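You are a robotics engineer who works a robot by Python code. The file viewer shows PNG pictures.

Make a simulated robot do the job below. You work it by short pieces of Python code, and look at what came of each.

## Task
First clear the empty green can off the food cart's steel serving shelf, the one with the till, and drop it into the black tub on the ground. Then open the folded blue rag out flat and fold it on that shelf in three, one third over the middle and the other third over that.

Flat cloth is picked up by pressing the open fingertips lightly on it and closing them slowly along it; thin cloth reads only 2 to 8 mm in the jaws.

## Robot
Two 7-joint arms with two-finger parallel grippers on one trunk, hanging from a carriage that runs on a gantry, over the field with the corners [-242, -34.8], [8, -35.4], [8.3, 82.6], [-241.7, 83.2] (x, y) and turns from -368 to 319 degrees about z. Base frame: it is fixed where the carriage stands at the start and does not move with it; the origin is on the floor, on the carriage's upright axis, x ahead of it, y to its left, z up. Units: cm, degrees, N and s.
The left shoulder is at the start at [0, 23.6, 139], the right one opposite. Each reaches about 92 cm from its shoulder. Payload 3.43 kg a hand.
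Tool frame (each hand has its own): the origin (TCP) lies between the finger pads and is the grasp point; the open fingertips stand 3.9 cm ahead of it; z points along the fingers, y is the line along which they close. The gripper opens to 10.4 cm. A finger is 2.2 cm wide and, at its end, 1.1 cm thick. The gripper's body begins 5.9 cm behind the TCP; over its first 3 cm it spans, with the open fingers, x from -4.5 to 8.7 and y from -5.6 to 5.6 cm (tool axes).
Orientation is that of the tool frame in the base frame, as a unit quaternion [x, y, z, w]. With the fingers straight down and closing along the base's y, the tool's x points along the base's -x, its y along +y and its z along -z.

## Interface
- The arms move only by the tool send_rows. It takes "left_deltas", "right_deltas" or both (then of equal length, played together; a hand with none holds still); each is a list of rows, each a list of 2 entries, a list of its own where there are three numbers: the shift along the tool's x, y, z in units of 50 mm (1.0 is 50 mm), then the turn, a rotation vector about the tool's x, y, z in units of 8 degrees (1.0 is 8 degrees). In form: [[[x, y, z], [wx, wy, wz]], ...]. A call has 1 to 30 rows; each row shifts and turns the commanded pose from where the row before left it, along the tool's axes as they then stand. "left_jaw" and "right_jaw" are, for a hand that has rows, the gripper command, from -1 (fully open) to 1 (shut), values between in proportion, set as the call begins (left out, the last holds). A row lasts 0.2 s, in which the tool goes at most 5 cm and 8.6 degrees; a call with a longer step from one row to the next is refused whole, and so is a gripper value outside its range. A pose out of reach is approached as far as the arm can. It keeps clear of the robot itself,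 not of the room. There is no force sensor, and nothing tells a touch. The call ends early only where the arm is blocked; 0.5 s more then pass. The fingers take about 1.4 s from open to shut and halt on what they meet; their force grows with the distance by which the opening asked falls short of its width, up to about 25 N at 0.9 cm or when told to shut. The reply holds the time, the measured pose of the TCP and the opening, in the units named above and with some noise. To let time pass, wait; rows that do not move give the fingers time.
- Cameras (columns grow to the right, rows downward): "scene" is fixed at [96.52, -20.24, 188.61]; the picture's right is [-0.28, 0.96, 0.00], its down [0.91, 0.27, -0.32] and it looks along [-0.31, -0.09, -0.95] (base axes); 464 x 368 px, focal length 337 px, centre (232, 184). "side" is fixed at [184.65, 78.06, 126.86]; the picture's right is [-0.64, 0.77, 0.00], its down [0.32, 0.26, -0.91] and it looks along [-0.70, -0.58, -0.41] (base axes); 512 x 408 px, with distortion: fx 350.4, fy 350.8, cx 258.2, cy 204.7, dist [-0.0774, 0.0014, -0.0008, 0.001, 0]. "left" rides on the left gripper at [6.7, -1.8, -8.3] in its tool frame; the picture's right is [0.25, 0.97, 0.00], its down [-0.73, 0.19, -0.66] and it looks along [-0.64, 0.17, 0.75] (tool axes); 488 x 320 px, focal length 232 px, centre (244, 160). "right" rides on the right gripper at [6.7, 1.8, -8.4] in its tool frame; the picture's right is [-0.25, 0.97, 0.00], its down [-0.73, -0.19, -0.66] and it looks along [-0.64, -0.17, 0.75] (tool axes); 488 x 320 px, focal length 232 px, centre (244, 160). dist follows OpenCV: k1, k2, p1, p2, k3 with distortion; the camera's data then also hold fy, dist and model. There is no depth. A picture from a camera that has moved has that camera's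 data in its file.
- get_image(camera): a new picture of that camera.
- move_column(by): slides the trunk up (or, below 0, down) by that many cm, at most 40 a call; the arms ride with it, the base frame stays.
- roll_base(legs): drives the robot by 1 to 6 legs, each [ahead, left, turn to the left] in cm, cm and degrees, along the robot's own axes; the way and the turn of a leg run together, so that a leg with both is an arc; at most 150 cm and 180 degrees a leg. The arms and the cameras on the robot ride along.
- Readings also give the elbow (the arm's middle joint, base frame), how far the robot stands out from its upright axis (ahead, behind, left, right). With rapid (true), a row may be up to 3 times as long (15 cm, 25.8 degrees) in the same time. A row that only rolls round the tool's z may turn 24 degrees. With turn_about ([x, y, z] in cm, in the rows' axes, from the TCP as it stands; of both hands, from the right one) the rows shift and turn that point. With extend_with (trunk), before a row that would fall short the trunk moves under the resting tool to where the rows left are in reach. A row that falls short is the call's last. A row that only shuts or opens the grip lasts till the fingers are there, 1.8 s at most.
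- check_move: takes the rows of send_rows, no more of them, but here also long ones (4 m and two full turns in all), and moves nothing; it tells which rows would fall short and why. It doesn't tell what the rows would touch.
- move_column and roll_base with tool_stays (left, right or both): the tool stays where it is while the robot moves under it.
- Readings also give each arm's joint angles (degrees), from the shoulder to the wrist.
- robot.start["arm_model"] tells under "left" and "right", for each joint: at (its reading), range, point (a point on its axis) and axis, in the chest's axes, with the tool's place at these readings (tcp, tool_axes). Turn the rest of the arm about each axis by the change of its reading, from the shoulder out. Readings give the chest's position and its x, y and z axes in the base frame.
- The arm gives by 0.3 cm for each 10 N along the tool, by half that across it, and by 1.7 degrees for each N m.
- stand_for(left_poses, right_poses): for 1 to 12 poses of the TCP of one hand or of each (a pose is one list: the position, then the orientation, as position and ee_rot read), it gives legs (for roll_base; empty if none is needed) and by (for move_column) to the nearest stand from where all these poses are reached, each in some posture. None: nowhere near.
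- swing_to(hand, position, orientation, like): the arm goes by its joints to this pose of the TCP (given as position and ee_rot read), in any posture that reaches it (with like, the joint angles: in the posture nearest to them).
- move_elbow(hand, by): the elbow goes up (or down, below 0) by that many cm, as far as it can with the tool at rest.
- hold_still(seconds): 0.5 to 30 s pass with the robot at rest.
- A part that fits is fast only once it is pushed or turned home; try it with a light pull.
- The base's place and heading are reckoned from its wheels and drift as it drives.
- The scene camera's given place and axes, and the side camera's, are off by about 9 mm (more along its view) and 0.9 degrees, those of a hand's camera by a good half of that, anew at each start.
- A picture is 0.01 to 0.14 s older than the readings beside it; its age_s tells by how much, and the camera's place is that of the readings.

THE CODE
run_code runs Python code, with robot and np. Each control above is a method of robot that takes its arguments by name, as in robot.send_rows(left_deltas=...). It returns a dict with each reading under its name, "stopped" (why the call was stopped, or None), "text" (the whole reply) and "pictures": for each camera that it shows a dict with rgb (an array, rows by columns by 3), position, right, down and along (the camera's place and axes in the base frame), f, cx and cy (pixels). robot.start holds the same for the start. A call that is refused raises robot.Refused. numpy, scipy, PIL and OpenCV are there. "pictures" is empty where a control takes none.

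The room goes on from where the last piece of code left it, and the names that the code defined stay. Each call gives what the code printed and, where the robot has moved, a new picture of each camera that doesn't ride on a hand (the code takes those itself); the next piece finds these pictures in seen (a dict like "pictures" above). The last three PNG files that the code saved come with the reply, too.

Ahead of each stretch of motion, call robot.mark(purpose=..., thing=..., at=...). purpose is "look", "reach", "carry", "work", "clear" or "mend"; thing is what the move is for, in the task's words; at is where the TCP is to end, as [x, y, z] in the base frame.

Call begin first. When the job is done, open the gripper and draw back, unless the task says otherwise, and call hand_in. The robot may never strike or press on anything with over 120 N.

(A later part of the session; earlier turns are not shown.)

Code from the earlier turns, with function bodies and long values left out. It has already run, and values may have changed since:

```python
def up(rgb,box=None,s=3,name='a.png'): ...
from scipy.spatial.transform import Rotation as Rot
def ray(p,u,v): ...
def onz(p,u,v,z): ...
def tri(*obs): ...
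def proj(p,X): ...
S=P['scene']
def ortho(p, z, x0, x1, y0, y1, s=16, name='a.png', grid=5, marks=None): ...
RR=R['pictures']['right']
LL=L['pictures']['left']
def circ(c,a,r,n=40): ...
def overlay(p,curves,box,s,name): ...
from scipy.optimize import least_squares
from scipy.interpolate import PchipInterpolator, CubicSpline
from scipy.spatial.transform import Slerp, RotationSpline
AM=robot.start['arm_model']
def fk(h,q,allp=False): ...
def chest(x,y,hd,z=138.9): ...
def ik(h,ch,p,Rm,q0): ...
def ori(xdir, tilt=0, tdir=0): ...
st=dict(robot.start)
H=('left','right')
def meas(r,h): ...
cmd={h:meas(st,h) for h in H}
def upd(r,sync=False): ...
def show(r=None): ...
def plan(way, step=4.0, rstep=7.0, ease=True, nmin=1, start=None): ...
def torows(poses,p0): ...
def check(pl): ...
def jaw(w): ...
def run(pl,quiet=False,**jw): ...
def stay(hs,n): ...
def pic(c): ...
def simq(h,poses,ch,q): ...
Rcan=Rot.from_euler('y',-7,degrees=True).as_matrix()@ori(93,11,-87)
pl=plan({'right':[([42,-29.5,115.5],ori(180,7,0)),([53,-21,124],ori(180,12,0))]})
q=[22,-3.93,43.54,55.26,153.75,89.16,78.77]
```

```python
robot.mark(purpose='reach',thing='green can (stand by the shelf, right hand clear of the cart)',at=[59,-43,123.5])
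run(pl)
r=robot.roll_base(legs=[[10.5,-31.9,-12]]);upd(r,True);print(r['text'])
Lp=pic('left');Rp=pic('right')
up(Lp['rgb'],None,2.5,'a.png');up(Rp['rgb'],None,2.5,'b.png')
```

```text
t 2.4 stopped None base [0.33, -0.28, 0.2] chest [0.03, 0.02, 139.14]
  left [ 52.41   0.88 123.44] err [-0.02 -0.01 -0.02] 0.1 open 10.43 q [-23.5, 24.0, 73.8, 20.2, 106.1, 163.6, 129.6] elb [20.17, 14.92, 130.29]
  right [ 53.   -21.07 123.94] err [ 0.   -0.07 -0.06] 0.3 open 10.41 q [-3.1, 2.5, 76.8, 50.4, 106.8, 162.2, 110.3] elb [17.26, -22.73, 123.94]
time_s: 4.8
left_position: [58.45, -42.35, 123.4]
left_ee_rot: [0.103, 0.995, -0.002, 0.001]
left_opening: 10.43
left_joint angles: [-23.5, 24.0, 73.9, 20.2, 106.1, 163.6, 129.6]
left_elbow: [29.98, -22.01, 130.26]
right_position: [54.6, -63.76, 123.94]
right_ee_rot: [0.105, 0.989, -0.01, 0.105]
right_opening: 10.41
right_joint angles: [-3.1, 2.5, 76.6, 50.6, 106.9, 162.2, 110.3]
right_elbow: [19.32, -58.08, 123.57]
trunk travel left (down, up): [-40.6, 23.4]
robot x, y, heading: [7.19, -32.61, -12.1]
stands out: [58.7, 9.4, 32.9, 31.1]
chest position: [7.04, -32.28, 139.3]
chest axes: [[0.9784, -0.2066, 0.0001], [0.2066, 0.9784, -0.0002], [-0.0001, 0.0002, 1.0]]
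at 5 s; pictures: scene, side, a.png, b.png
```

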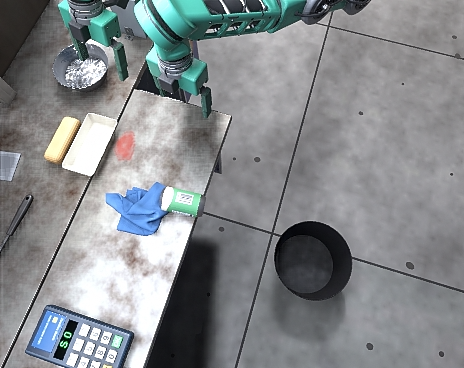

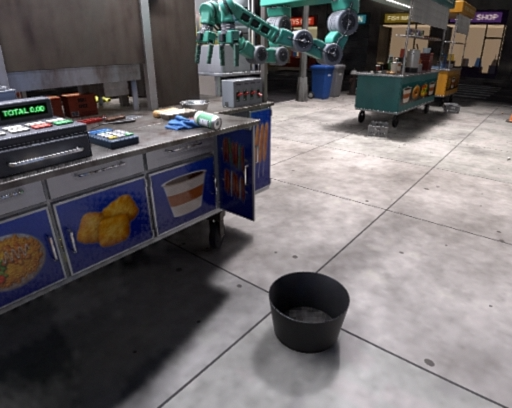

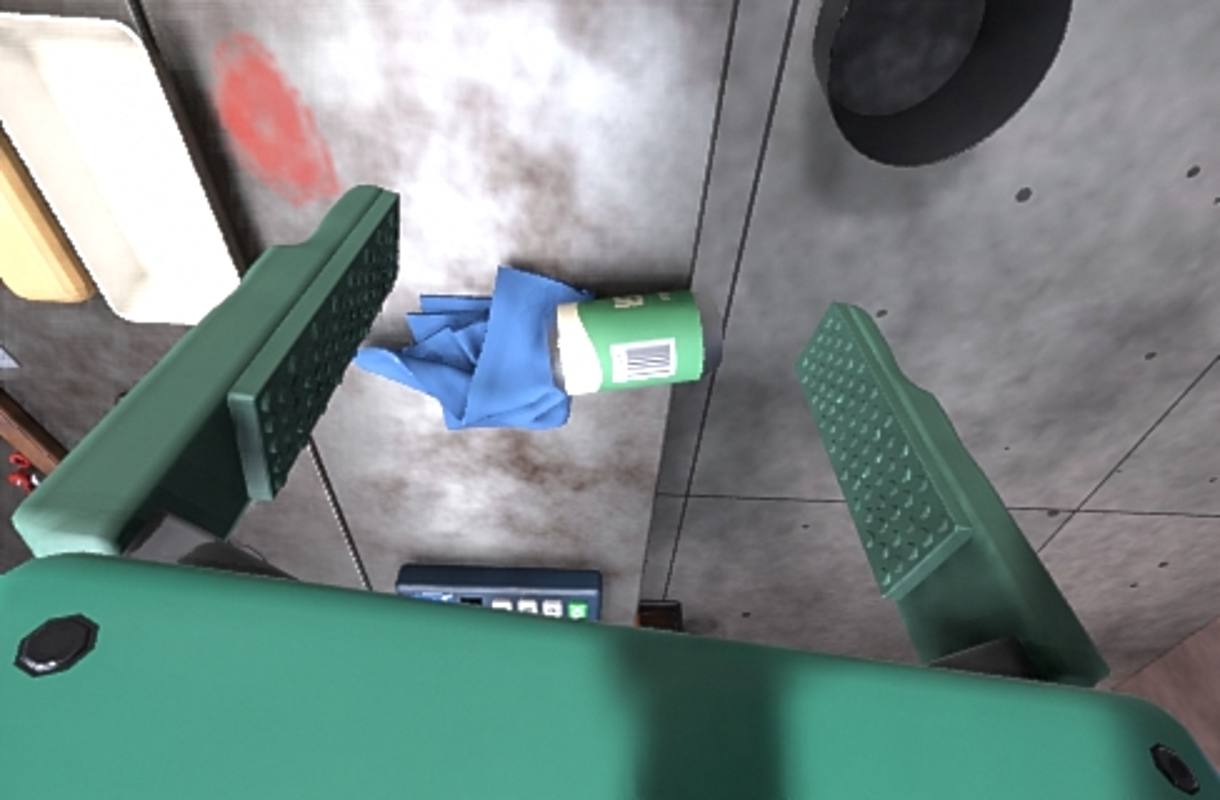

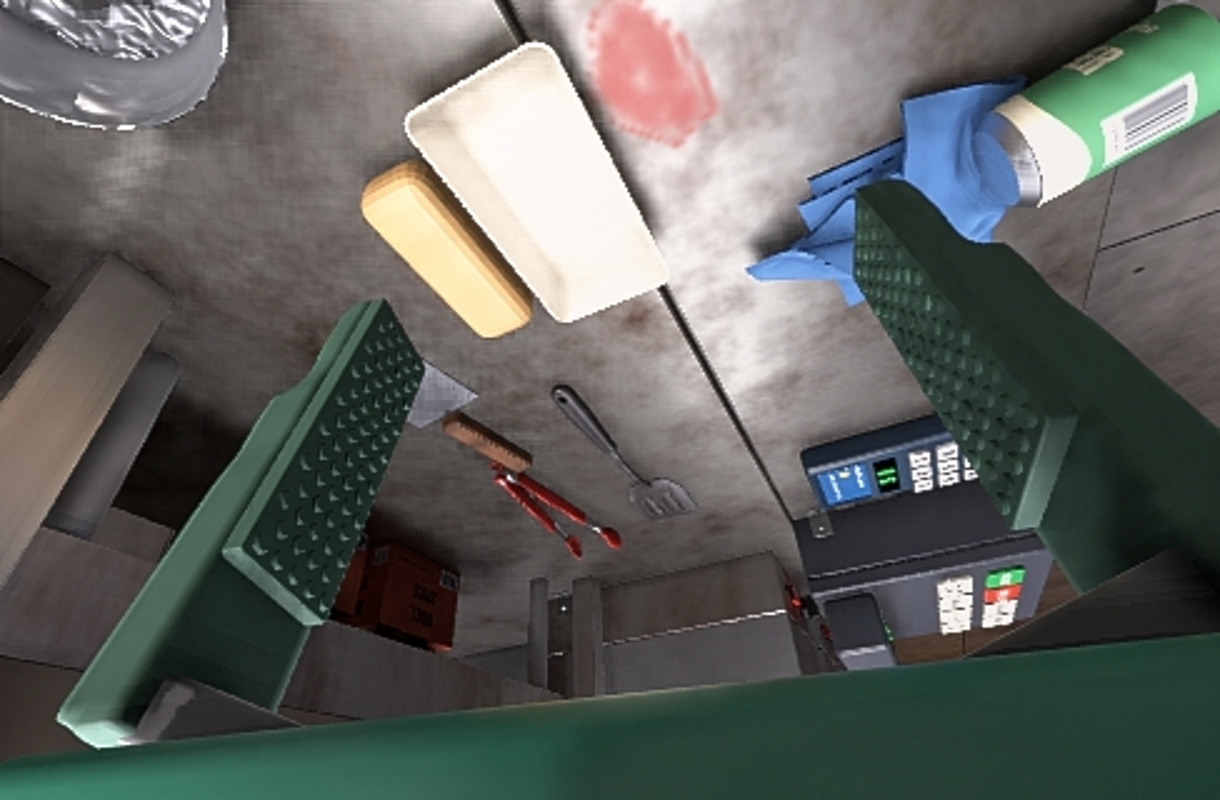

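```python
L0,R0=LL,RR;L1,R1=Lp,Rp;st1=dict(st)
a=np.array([75.5,-35.0,96.5]);b=np.array([76.2,-46.2,98.5])
cv=[circ(a,b-a,3.3),circ(b,b-a,3.3)]
overlay(Lp,cv,(130,90,300,190),7,'a.png');overlay(Rp,cv,(290,0,488,130),6,'b.png')
print('barcode',tri((S,738/4,60+555/4),(Lp,645/2.5,360/2.5),(Rp,1150/2.5,120/2.5)))
print('stain',tri((S,502/4,60+343/4),(Lp,272/2.5,122/2.5),(Rp,648/2.5,72/2.5)))
print('flap tip',tri((S,422/4,60+535/4),(Rp,746/2.5,270/2.5)))
print('corner2',tri((S,630/4,60+488/4),(Lp,499/2.5,266/2.5),(Rp,902/2.5,101/2.5)))
print('cornerA',tri((S,533/4,60+509/4),(Lp,420/2.5,295/2.5),(Rp,808/2.5,180/2.5)))
print('cornerB',tri((S,510/4,60+520/4),(Lp,407/2.5,313/2.5),(Rp,798/2.5,206/2.5)))
print('cornerF',tri((S,470/4,60+680/4),(Lp,447/2.5,428/2.5),(Rp,848/2.5,305/2.5)))
Rcan=Rot.from_euler('y',-7,degrees=True).as_matrix()@ori(93,10,-87)
G=np.array([75.8,-40.0,98.6])
pl=plan({'left':[([66,-40,119],ori(135,8,-30)),(G-Rcan[:,2]*11,Rcan)]})
check(pl)
```

```text
barcode (array([ 75.43, -39.46, 100.53]), [0.46, 0.42, 0.29])
stain (array([ 63.18, -63.61,  93.71]), [0.71, 0.59, 0.17])
flap tip (array([ 79.52, -62.69,  95.96]), [0.4, 0.4])
corner2 (array([ 71.69, -49.98,  94.89]), [0.4, 0.4, 0.08])
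cornerA (array([ 75.02, -56.35,  93.99]), [0.58, 0.55, 0.19])
cornerB (array([ 76.41, -57.47,  94.45]), [0.57, 0.58, 0.21])
cornerF (array([ 88.19, -55.78,  94.78]), [0.39, 0.49, 0.31])
13 rows: every row is in reach
at 5 s; pictures: scene, side, a.png, b.png
```

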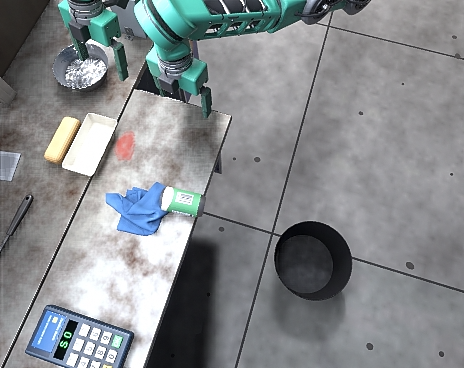

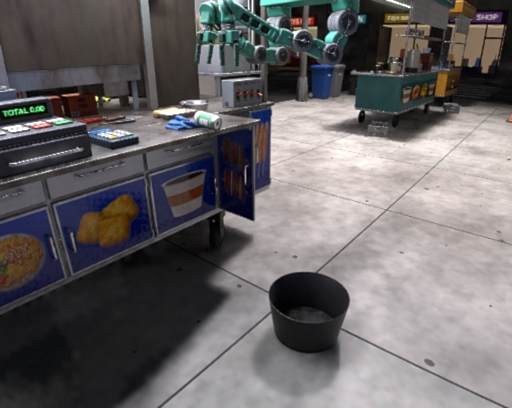

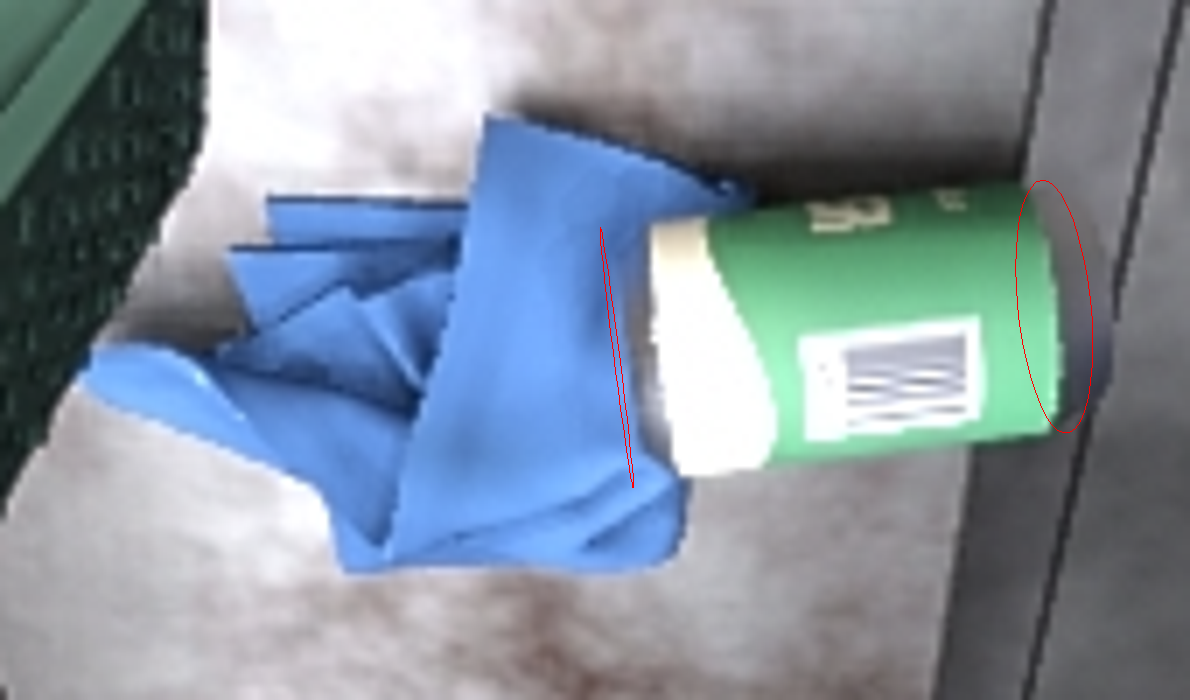

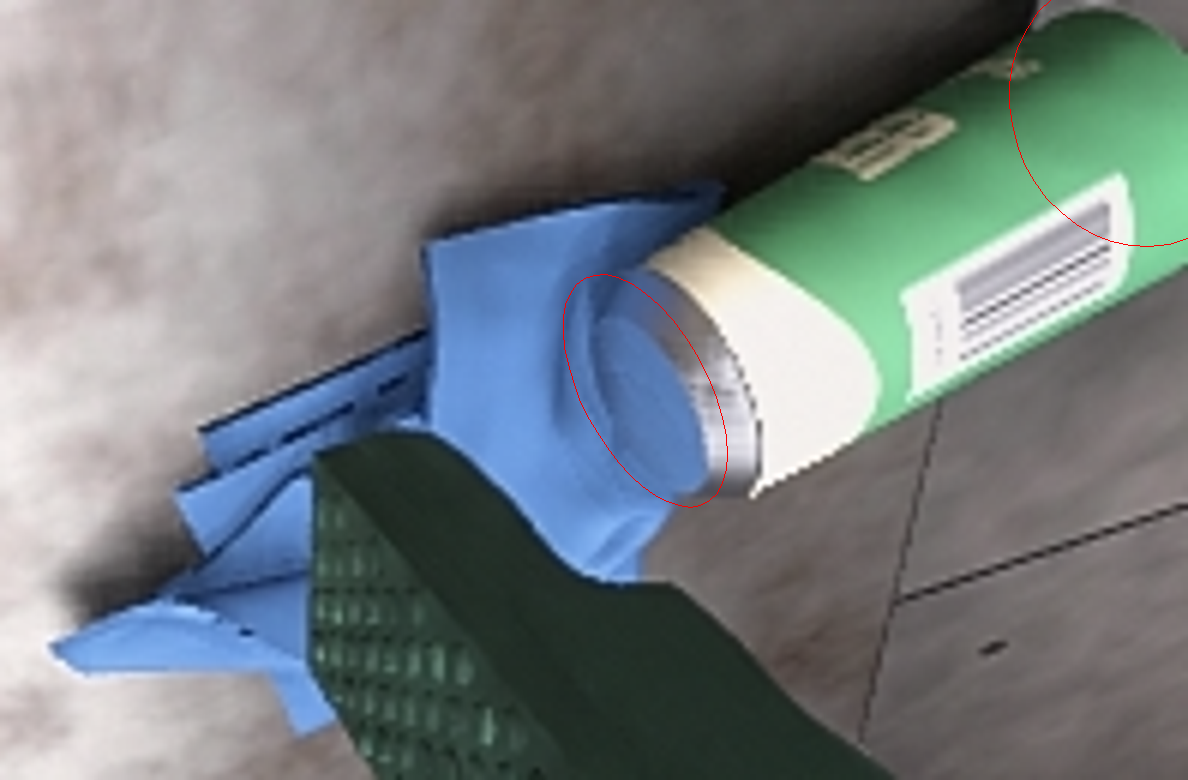

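```python
G=np.array([75.7,-39.2,98.7])
pl=plan({'left':[([66,-40,119],ori(135,8,-30)),(G-Rcan[:,2]*11,Rcan)]})
robot.mark(purpose='reach',thing='green can',at=G.tolist())
run(pl)
L2=pic('left')
a=np.array([75.5,-34.5,96.5]);b=np.array([76.2,-45.5,98.5])
cv=[circ(a,b-a,3.3),circ(b,b-a,3.3),G[None]]
overlay(L2,cv,None,2.5,'a.png')
up(L2['rgb'],(120,60,340,230),5.5,'b.png')
```

```text
t 7.8 stopped None base [7.19, -32.65, -12.1] chest [7.14, -32.42, 139.52]
  left [ 74.23 -37.37 109.36] err [-0.05 -0.08 -0.08] 0.1 open 10.43 q [-10.3, 38.5, 39.0, 23.3, 151.0, 109.5, 80.0] elb [36.56, -19.16, 127.04]
  right [ 54.59 -63.79 123.92] err [-0.01 -0.03 -0.02] 0.0 open 10.41 q [-3.1, 2.3, 76.0, 51.3, 107.2, 161.8, 110.7] elb [19.32, -57.94, 123.9]
at 8 s; pictures: scene, side, a.png, b.png
```

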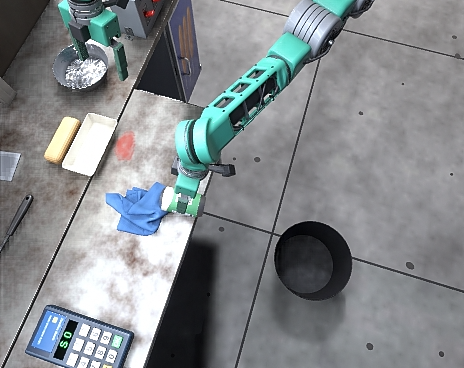

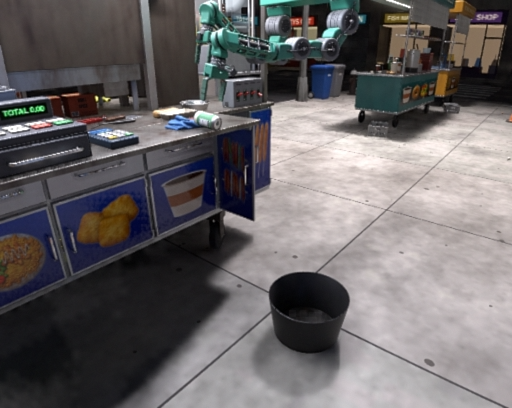

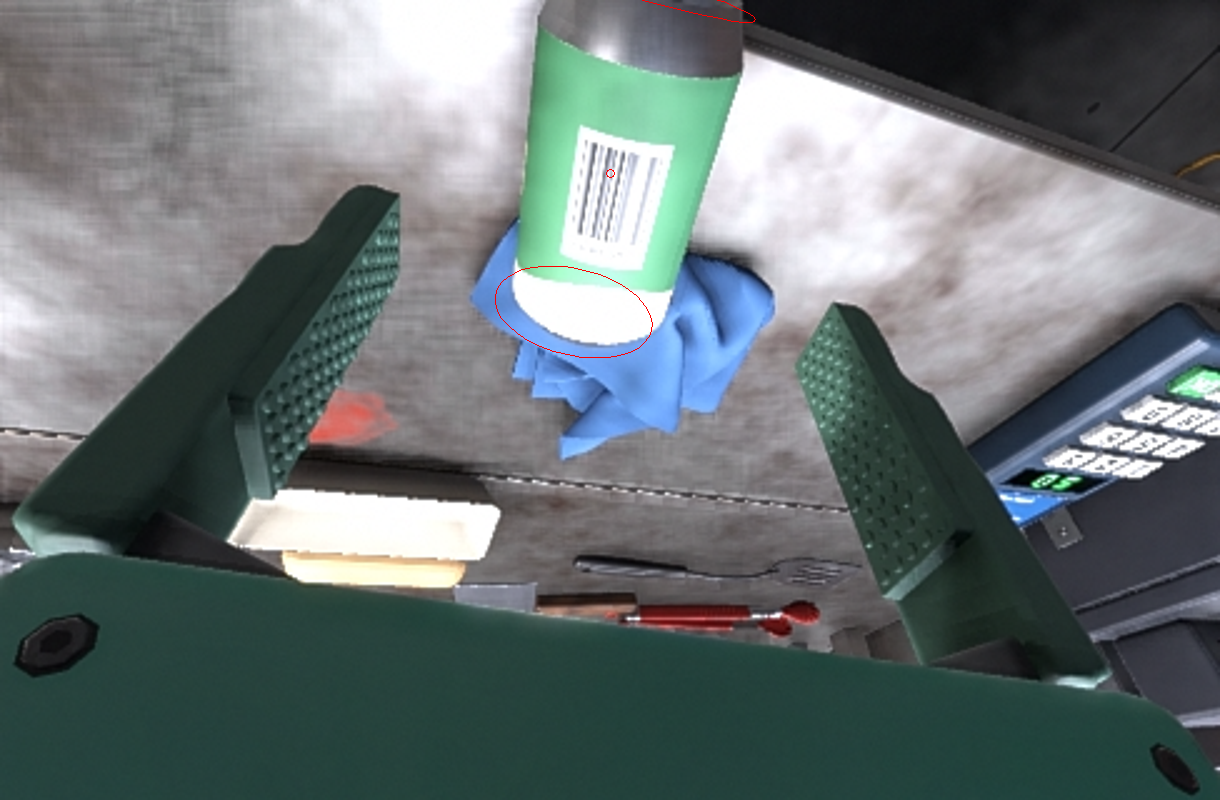

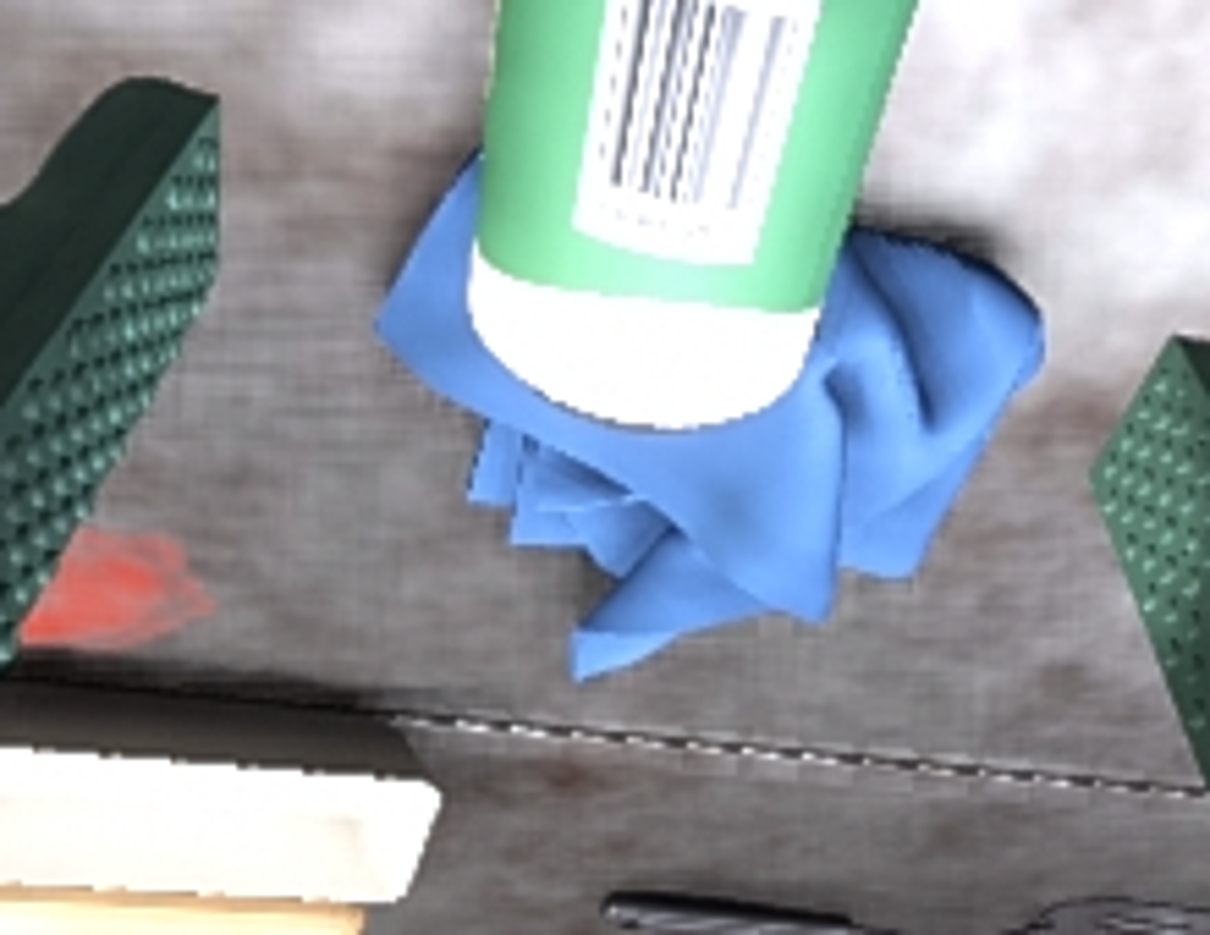

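```python
G=np.array([76.1,-39.0,99.2])
pl=plan({'left':[(G,Rcan)]},step=3.0)
run(pl,quiet=True)
run(stay(['left'],1),left=5.7)
L3=pic('left');up(L3['rgb'],None,2.5,'a.png')
pl=plan({'left':[(G+[-0.6,1.5,7],Rcan),([73,-24,106],ori(103,14,-15)),([69,0,93],ori(113,16,12)),([66.5,12.5,76],ori(120,18,28))]},step=4.5)
check(pl)
```

```text
t 10.7 stopped None base [7.2, -32.65, -12.1] chest [7.07, -32.48, 139.32]
  left [ 76.23 -38.98  99.12] err [ 0.13  0.02 -0.08] 0.2 open 6.72 q [-11.0, 54.4, 12.9, 17.9, 160.3, 88.7, 88.2] elb [39.14, -21.05, 127.14]
  right [ 54.6  -63.79 123.93] err [ 0.   -0.03 -0.01] 0.0 open 10.41 q [-3.1, 2.5, 76.6, 50.7, 106.9, 162.1, 110.4] elb [19.26, -58.11, 124.05]
18 rows: every row is in reach
at 11 s; pictures: scene, side, a.png
```

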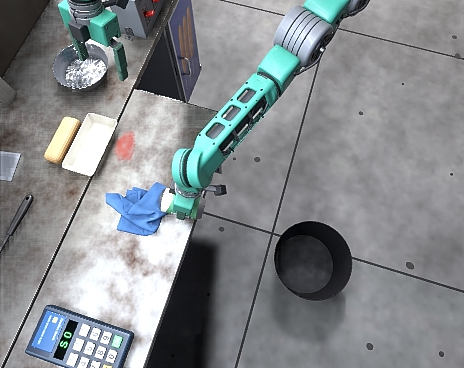

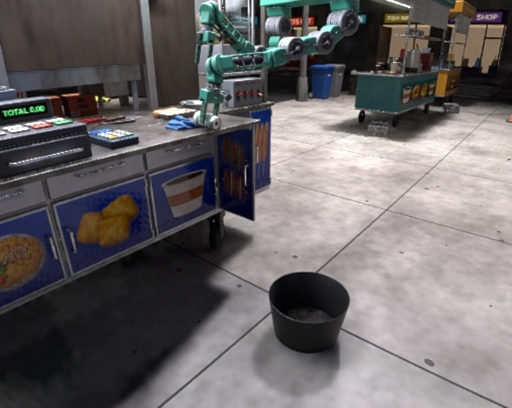

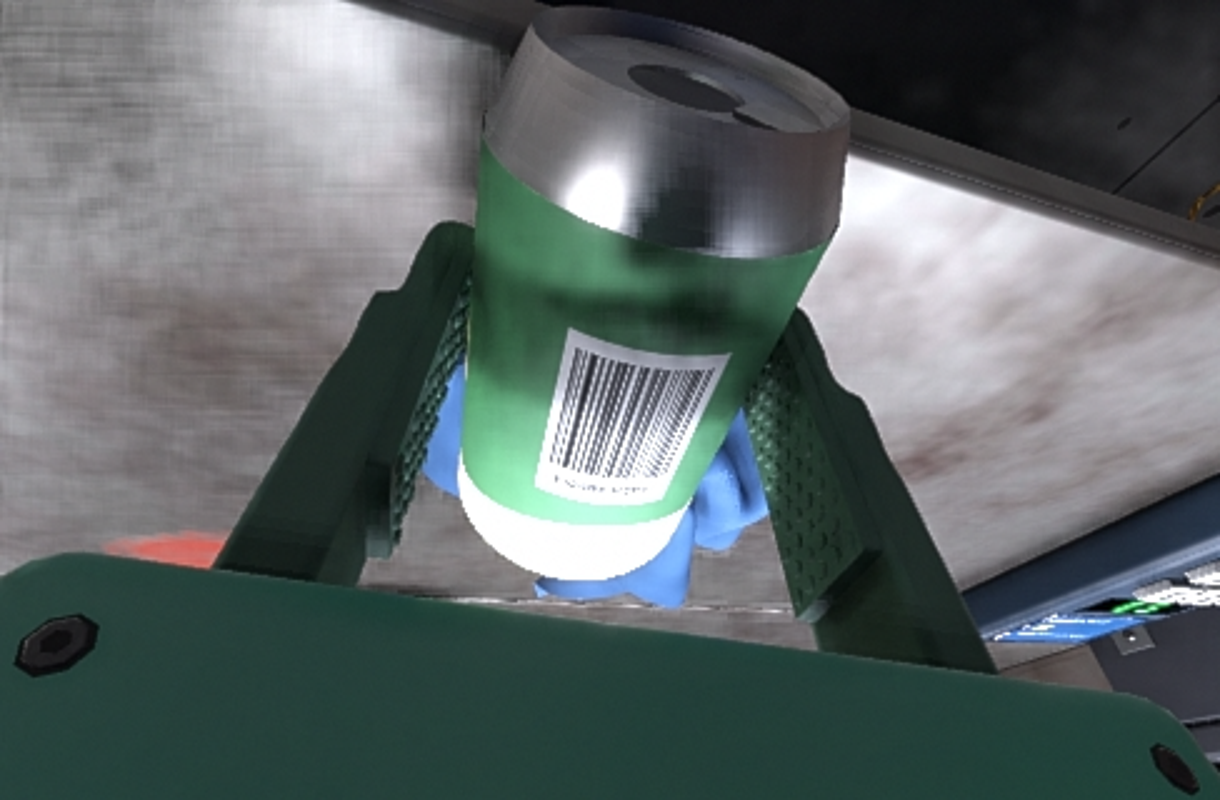

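```python
robot.mark(purpose='carry',thing='green can to the black tub',at=[66.5,12.5,58])
run(pl)
r=robot.move_column(by=-18);upd(r,True);show()
L4=pic('left');R4=pic('right')
can=cmd['left'][0]+cmd['left'][1][:,2]*1.8
print(can)
overlay(L4,[circ([68.3,13.5,22],[0,0,1],19),np.array([[can[0],can[1],22]])],None,2,'a.png');up(R4['rgb'],None,2,'b.png')
```

```text
t 14.8 stopped None base [7.19, -32.65, -12.1] chest [7.01, -32.39, 139.55]
  left [66.63 12.48 75.97] err [ 0.13 -0.02 -0.03] 0.2 open 6.72 q [32.9, 20.7, 17.1, 30.2, 161.4, 58.4, 84.8] elb [29.29, -2.64, 113.64]
  right [ 54.58 -63.81 123.92] err [-0.02 -0.05 -0.02] 0.0 open 10.41 q [-3.1, 2.3, 76.0, 51.4, 107.2, 161.8, 110.7] elb [18.82, -58.11, 123.73]
t 18.0 stopped None base [7.2, -32.65, -12.1] chest [7.07, -32.5, 121.56]
  left [66.65 12.61 58.07] err [0. 0. 0.] 0.0 open 6.72 q [32.9, 20.8, 17.0, 30.4, 161.3, 58.7, 84.7] elb [29.66, -2.72, 96.33]
  right [ 54.68 -63.81 105.94] err [0. 0. 0.] 0.0 open 10.41 q [-3.0, 2.5, 75.4, 51.8, 106.6, 162.4, 110.1] elb [19.48, -57.82, 105.51]
[67.15 12.87 56.36]
at 18 s; pictures: scene, side, a.png, b.png
```

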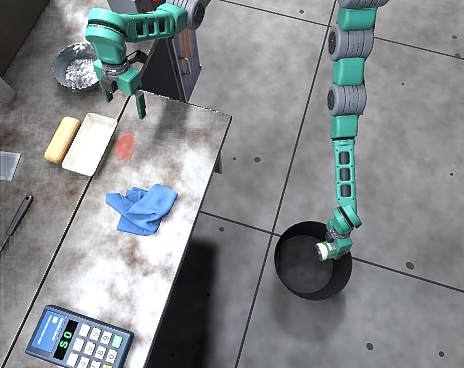

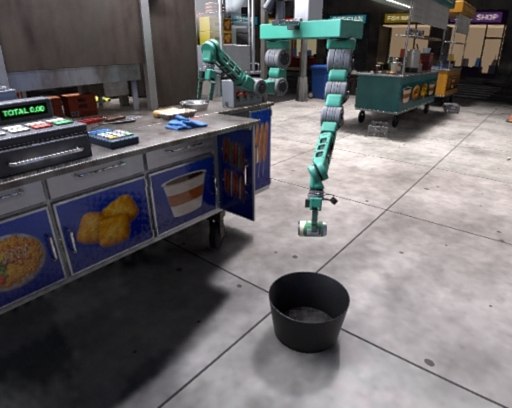

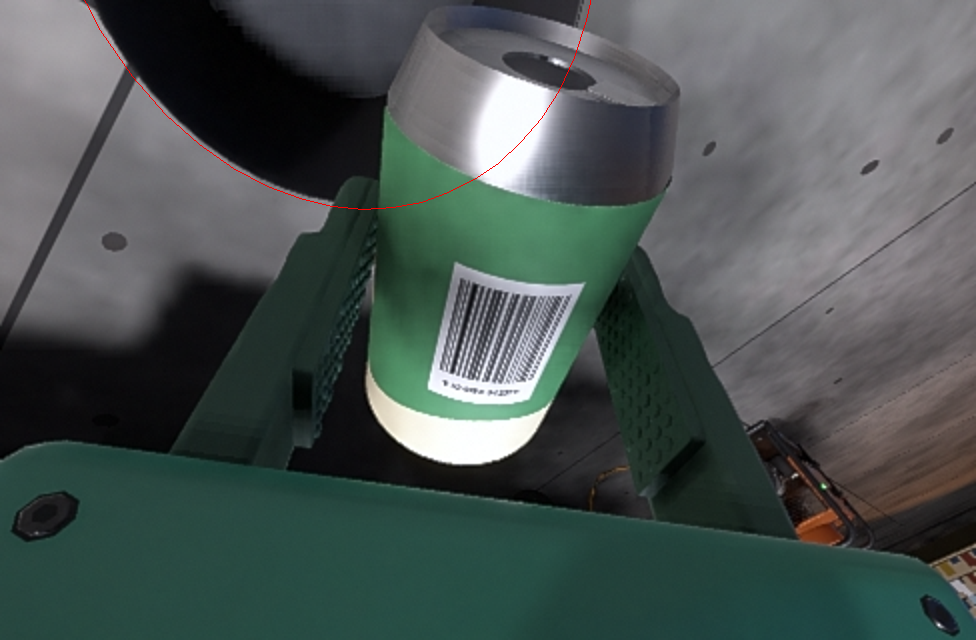

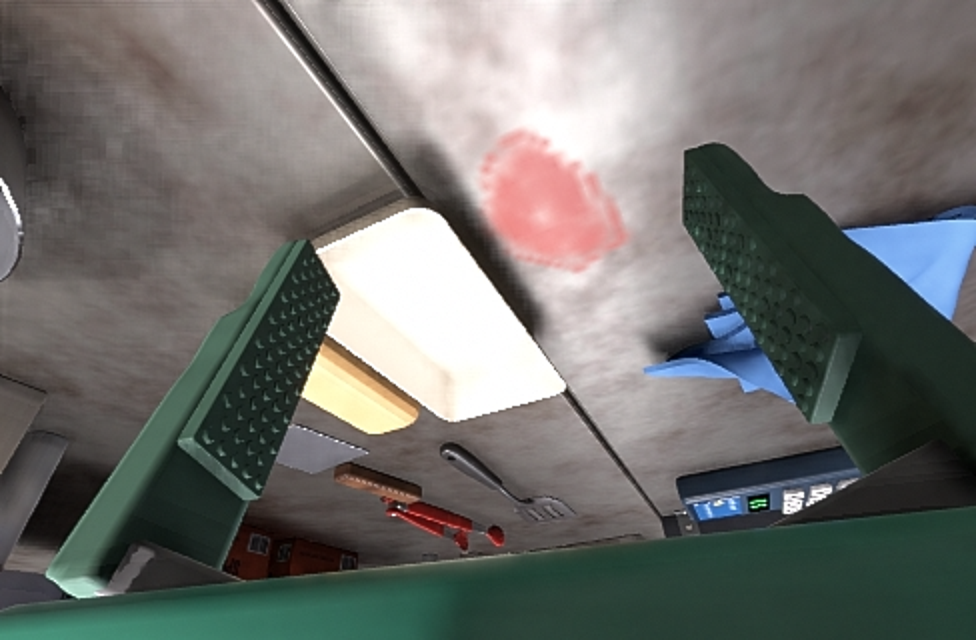

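```python
robot.mark(purpose='clear',thing='green can (drop into the black tub)',at=[66.6,12.6,58])
run(stay(['left'],1),left=10.4)
def avg(c,n=6):
    ps=[pic(c) for i in range(n)];p=dict(ps[-1]);p['rgb']=np.mean([q['rgb'] for q in ps],0).round().astype(np.uint8);return p
S2=avg('scene');D2=avg('side')
ortho(S2,95,66,94,-68,-38,36,'a.png')
up(D2['rgb'],(155,105,220,140),16,'b.png')
up(S2['rgb'],(260,205,370,315),5,'c.png')
```

```text
t 19.2 stopped None base [7.2, -32.65, -12.1] chest [7.05, -32.51, 121.55]
  left [66.68 12.55 58.08] err [ 0.03 -0.06  0.01] 0.0 open 10.39 q [32.9, 21.1, 16.8, 30.2, 161.4, 58.4, 84.7] elb [29.33, -2.7, 96.09]
  right [ 54.65 -63.81 105.89] err [-0.03  0.   -0.05] 0.0 open 10.41 q [-3.1, 2.5, 75.4, 51.9, 106.7, 162.4, 110.1] elb [19.48, -57.82, 105.51]
at 20 s; pictures: scene, side, a.png, b.png, c.png
```

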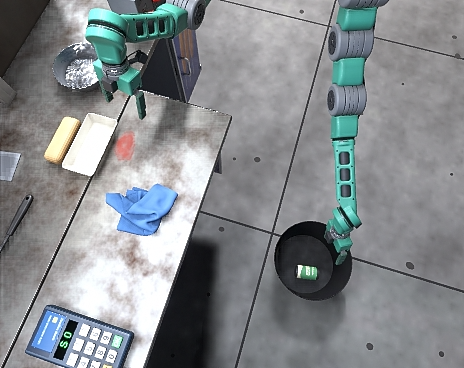

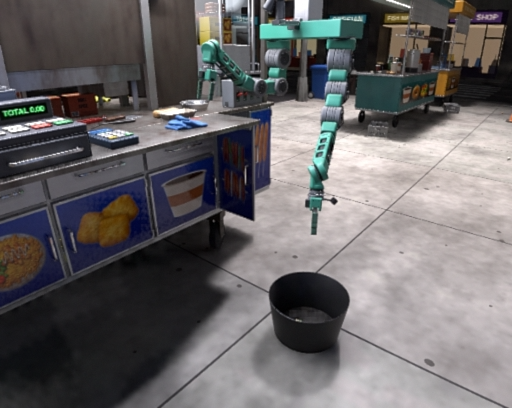

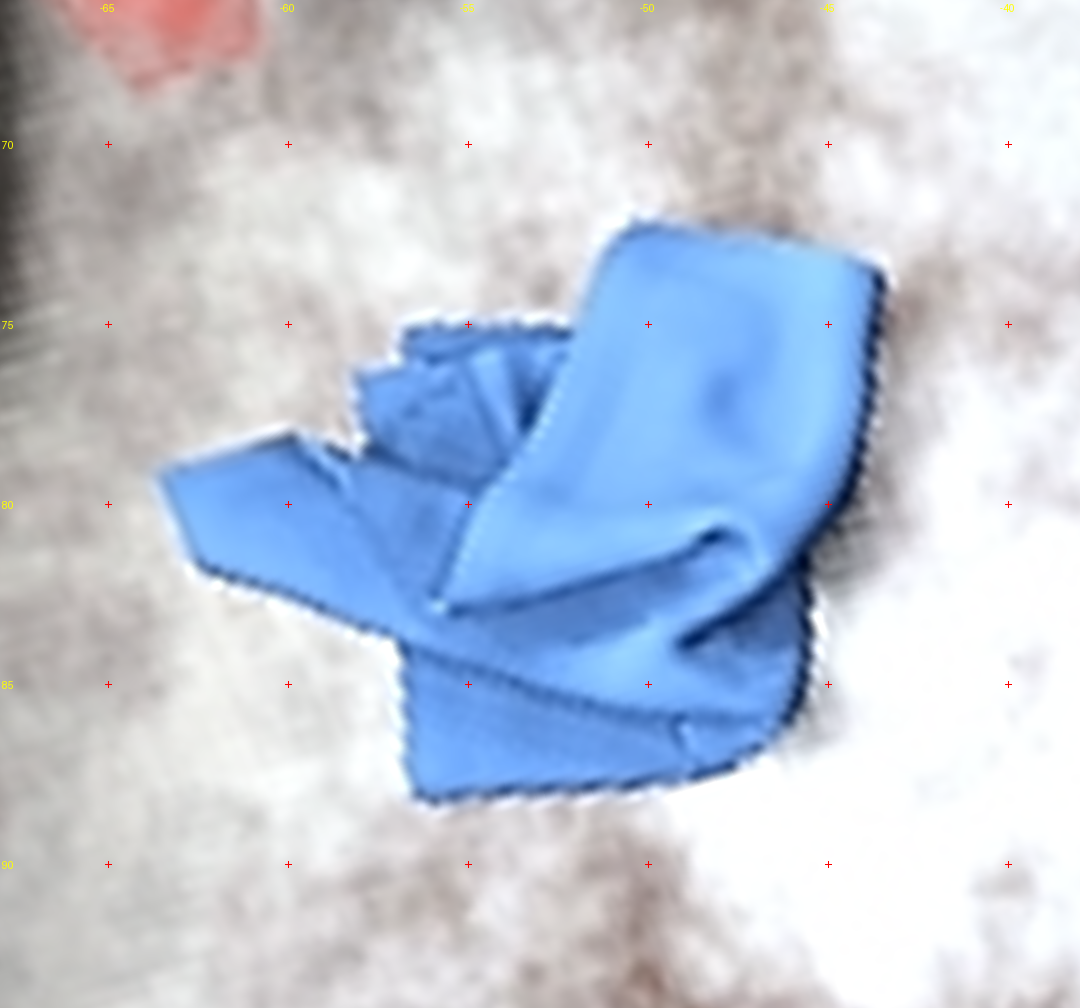

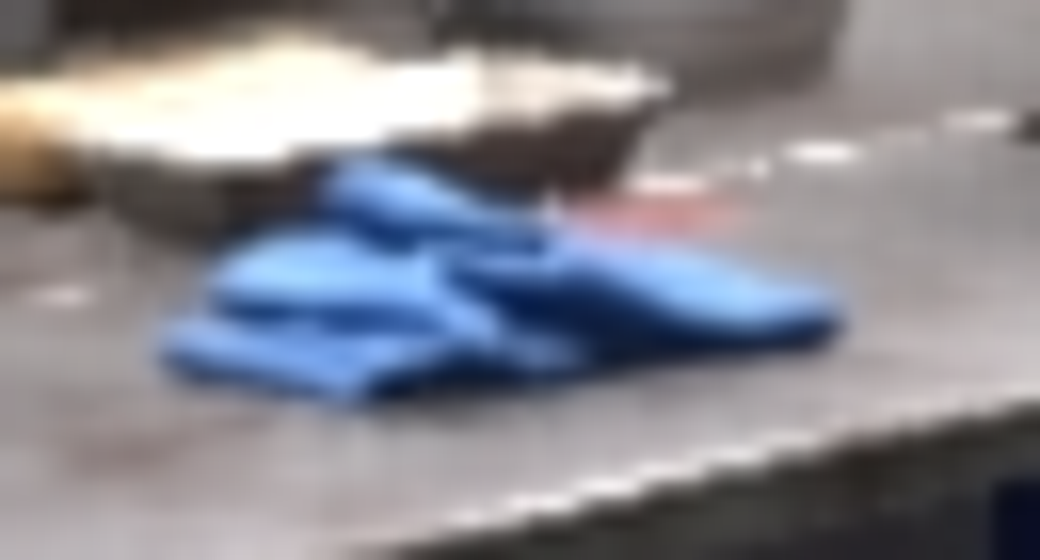

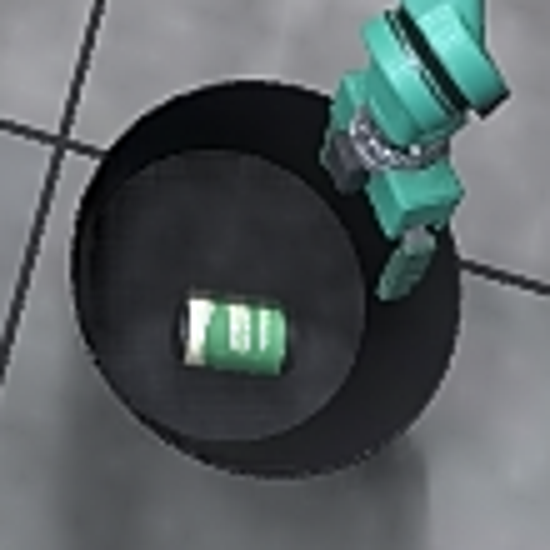

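```python
Rl=ori(160,12,-33)
pl=plan({'left':[([65,4,80],ori(130,14,15)),([65,-18,104],ori(145,12,-10)),([70,-47,105],Rl)]},step=4.6)
r=check(pl)
if 'every row is in reach' in r['text']:
    robot.mark(purpose='reach',thing='corner of the blue rag',at=[70,-47,105])
    run(pl)
    L5=avg('left',4);up(L5['rgb'],None,2.5,'a.png');up(L5['rgb'],(130,50,340,220),6,'b.png')
```

```text
21 rows: every row is in reach
t 24.5 stopped None base [7.2, -32.65, -12.1] chest [7.05, -32.51, 121.55]
  left [ 70.15 -47.3  104.76] err [ 0.15 -0.3  -0.24] 0.4 open 10.39 q [-21.1, 55.3, 20.5, 41.1, 130.9, 133.3, 143.9] elb [36.91, -25.73, 112.31]
  right [ 54.66 -63.81 105.89] err [-0.02  0.   -0.05] 0.0 open 10.41 q [-3.1, 2.5, 75.3, 52.0, 106.7, 162.4, 110.1] elb [19.48, -57.82, 105.51]
at 24 s; pictures: scene, side, a.png, b.png
```

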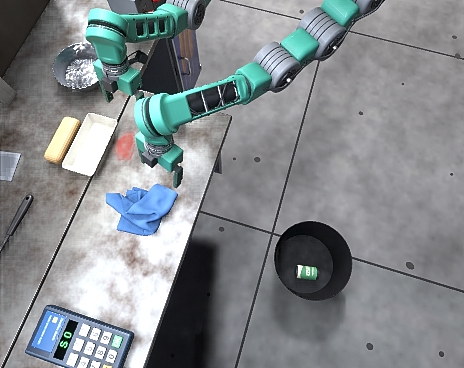

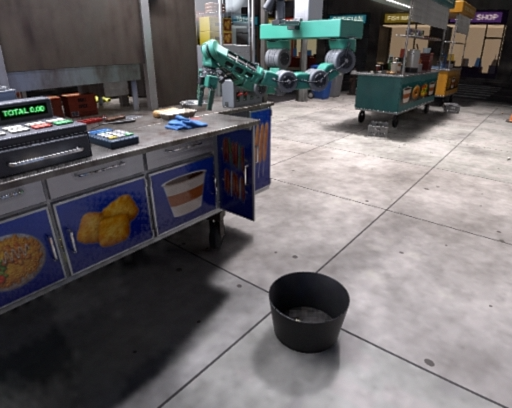

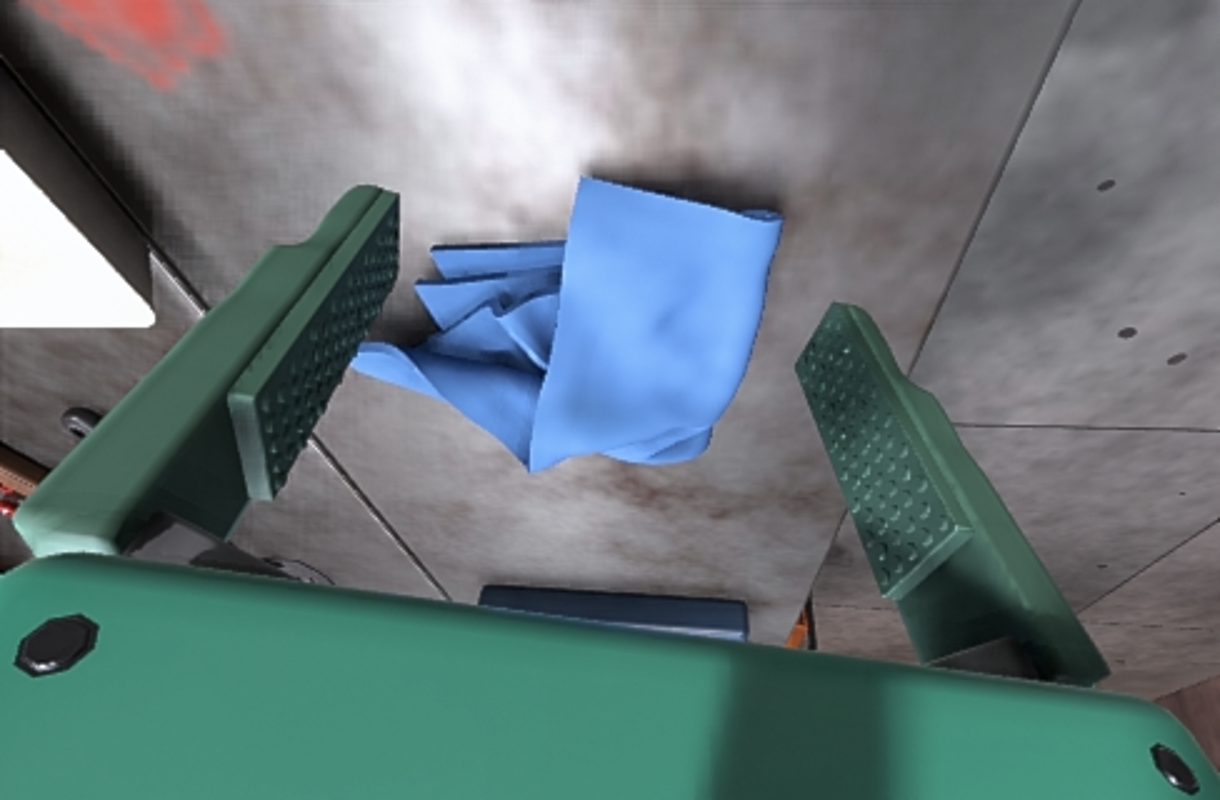

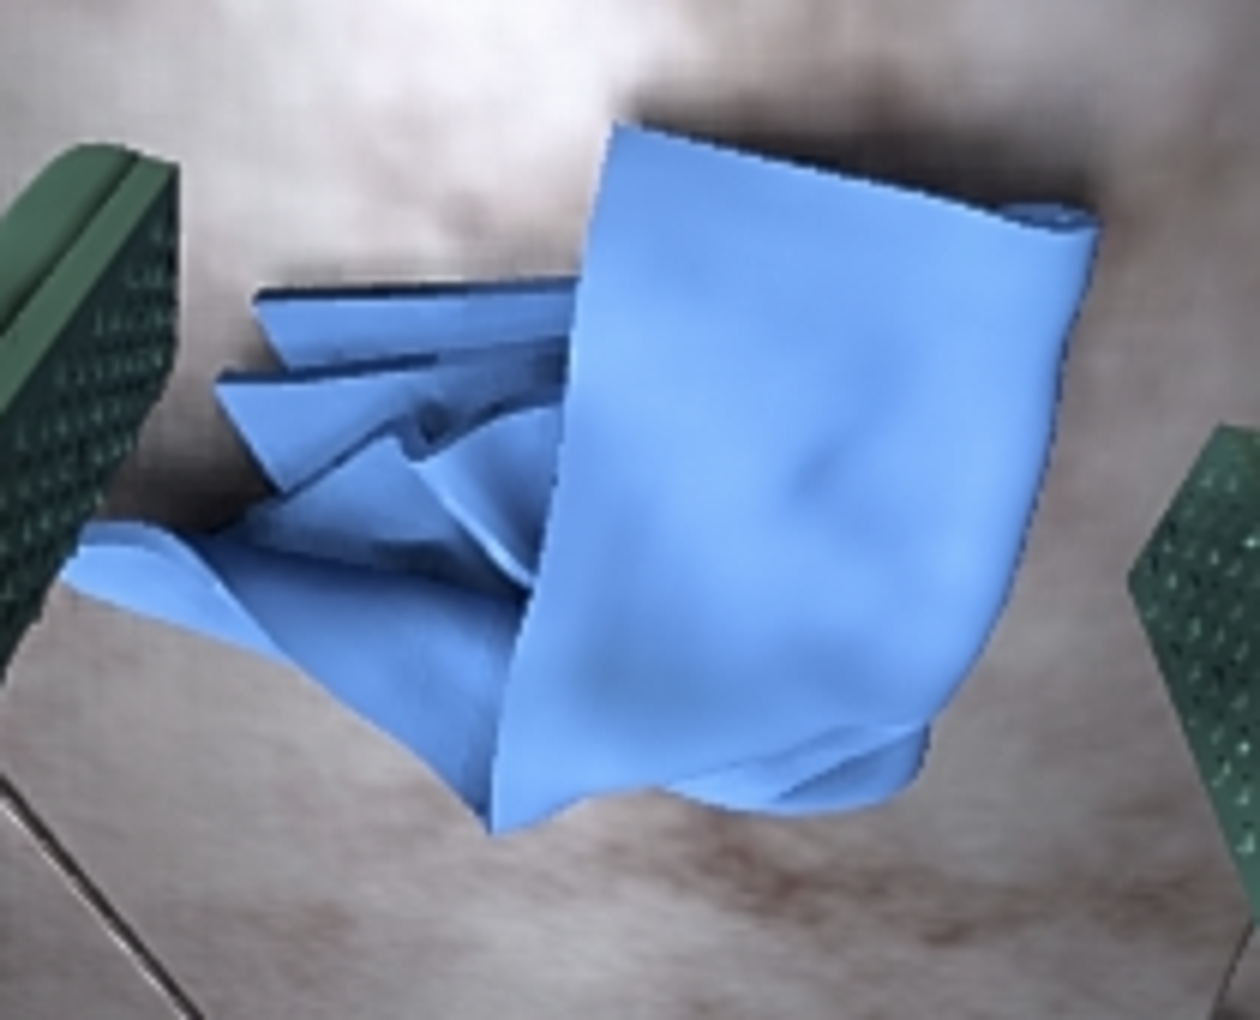

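```python
CAM={'left':dict(pos=np.array([6.7,-1.8,-8.3])),'right':dict(pos=np.array([6.7,1.8,-8.4]))}
# nominal mount from the start readings
for h,p in (('left',L0),('right',R0)):
    tp,tM=meas(robot.start,h)
    Cm=np.stack([p['right'],p['down'],p['along']],1)
    print(h,tM.T@(p['position']-tp));print(tM.T@Cm)
def toolcam(h):
    s=1 if h=='left' else -1
    al=np.array([-0.6385,0.167*s,0.7513]);ri=np.array([0.253*s,0.9675,0]);al/=np.linalg.norm(al);dn=np.cross(al,ri)
    return dict(position=CAM[h]['pos'],right=ri,down=dn,along=al,f=232.3,cx=244,cy=160)
ims=[]
for h,p in (('left',L5),('right',R4)):
    t=toolcam(h);t['rgb']=p['rgb']
    cv=[np.array([[1.1,s*5.2,3.9],[-1.1,s*5.2,3.9],[-1.1,s*5.2,-2.5],[1.1,s*5.2,-2.5],[1.1,s*5.2,3.9]]) for s in (1,-1)]
    overlay(t,cv,(70,50,420,260),4,'a.png' if h=='left' else 'b.png')
S5=avg('scene');up(S5['rgb'],(85,55,205,245),6,'c.png');st5=dict(st)
```

```text
left [ 6.75 -1.87 -8.2 ]
[[ 0.25 -0.73 -0.64]
 [ 0.97  0.19  0.17]
 [-0.   -0.66  0.75]]
right [ 6.67  1.96 -8.29]
[[-0.25 -0.73 -0.64]
 [ 0.97 -0.19 -0.17]
 [ 0.   -0.66  0.75]]
at 24 s; pictures: a.png, b.png, c.png
```

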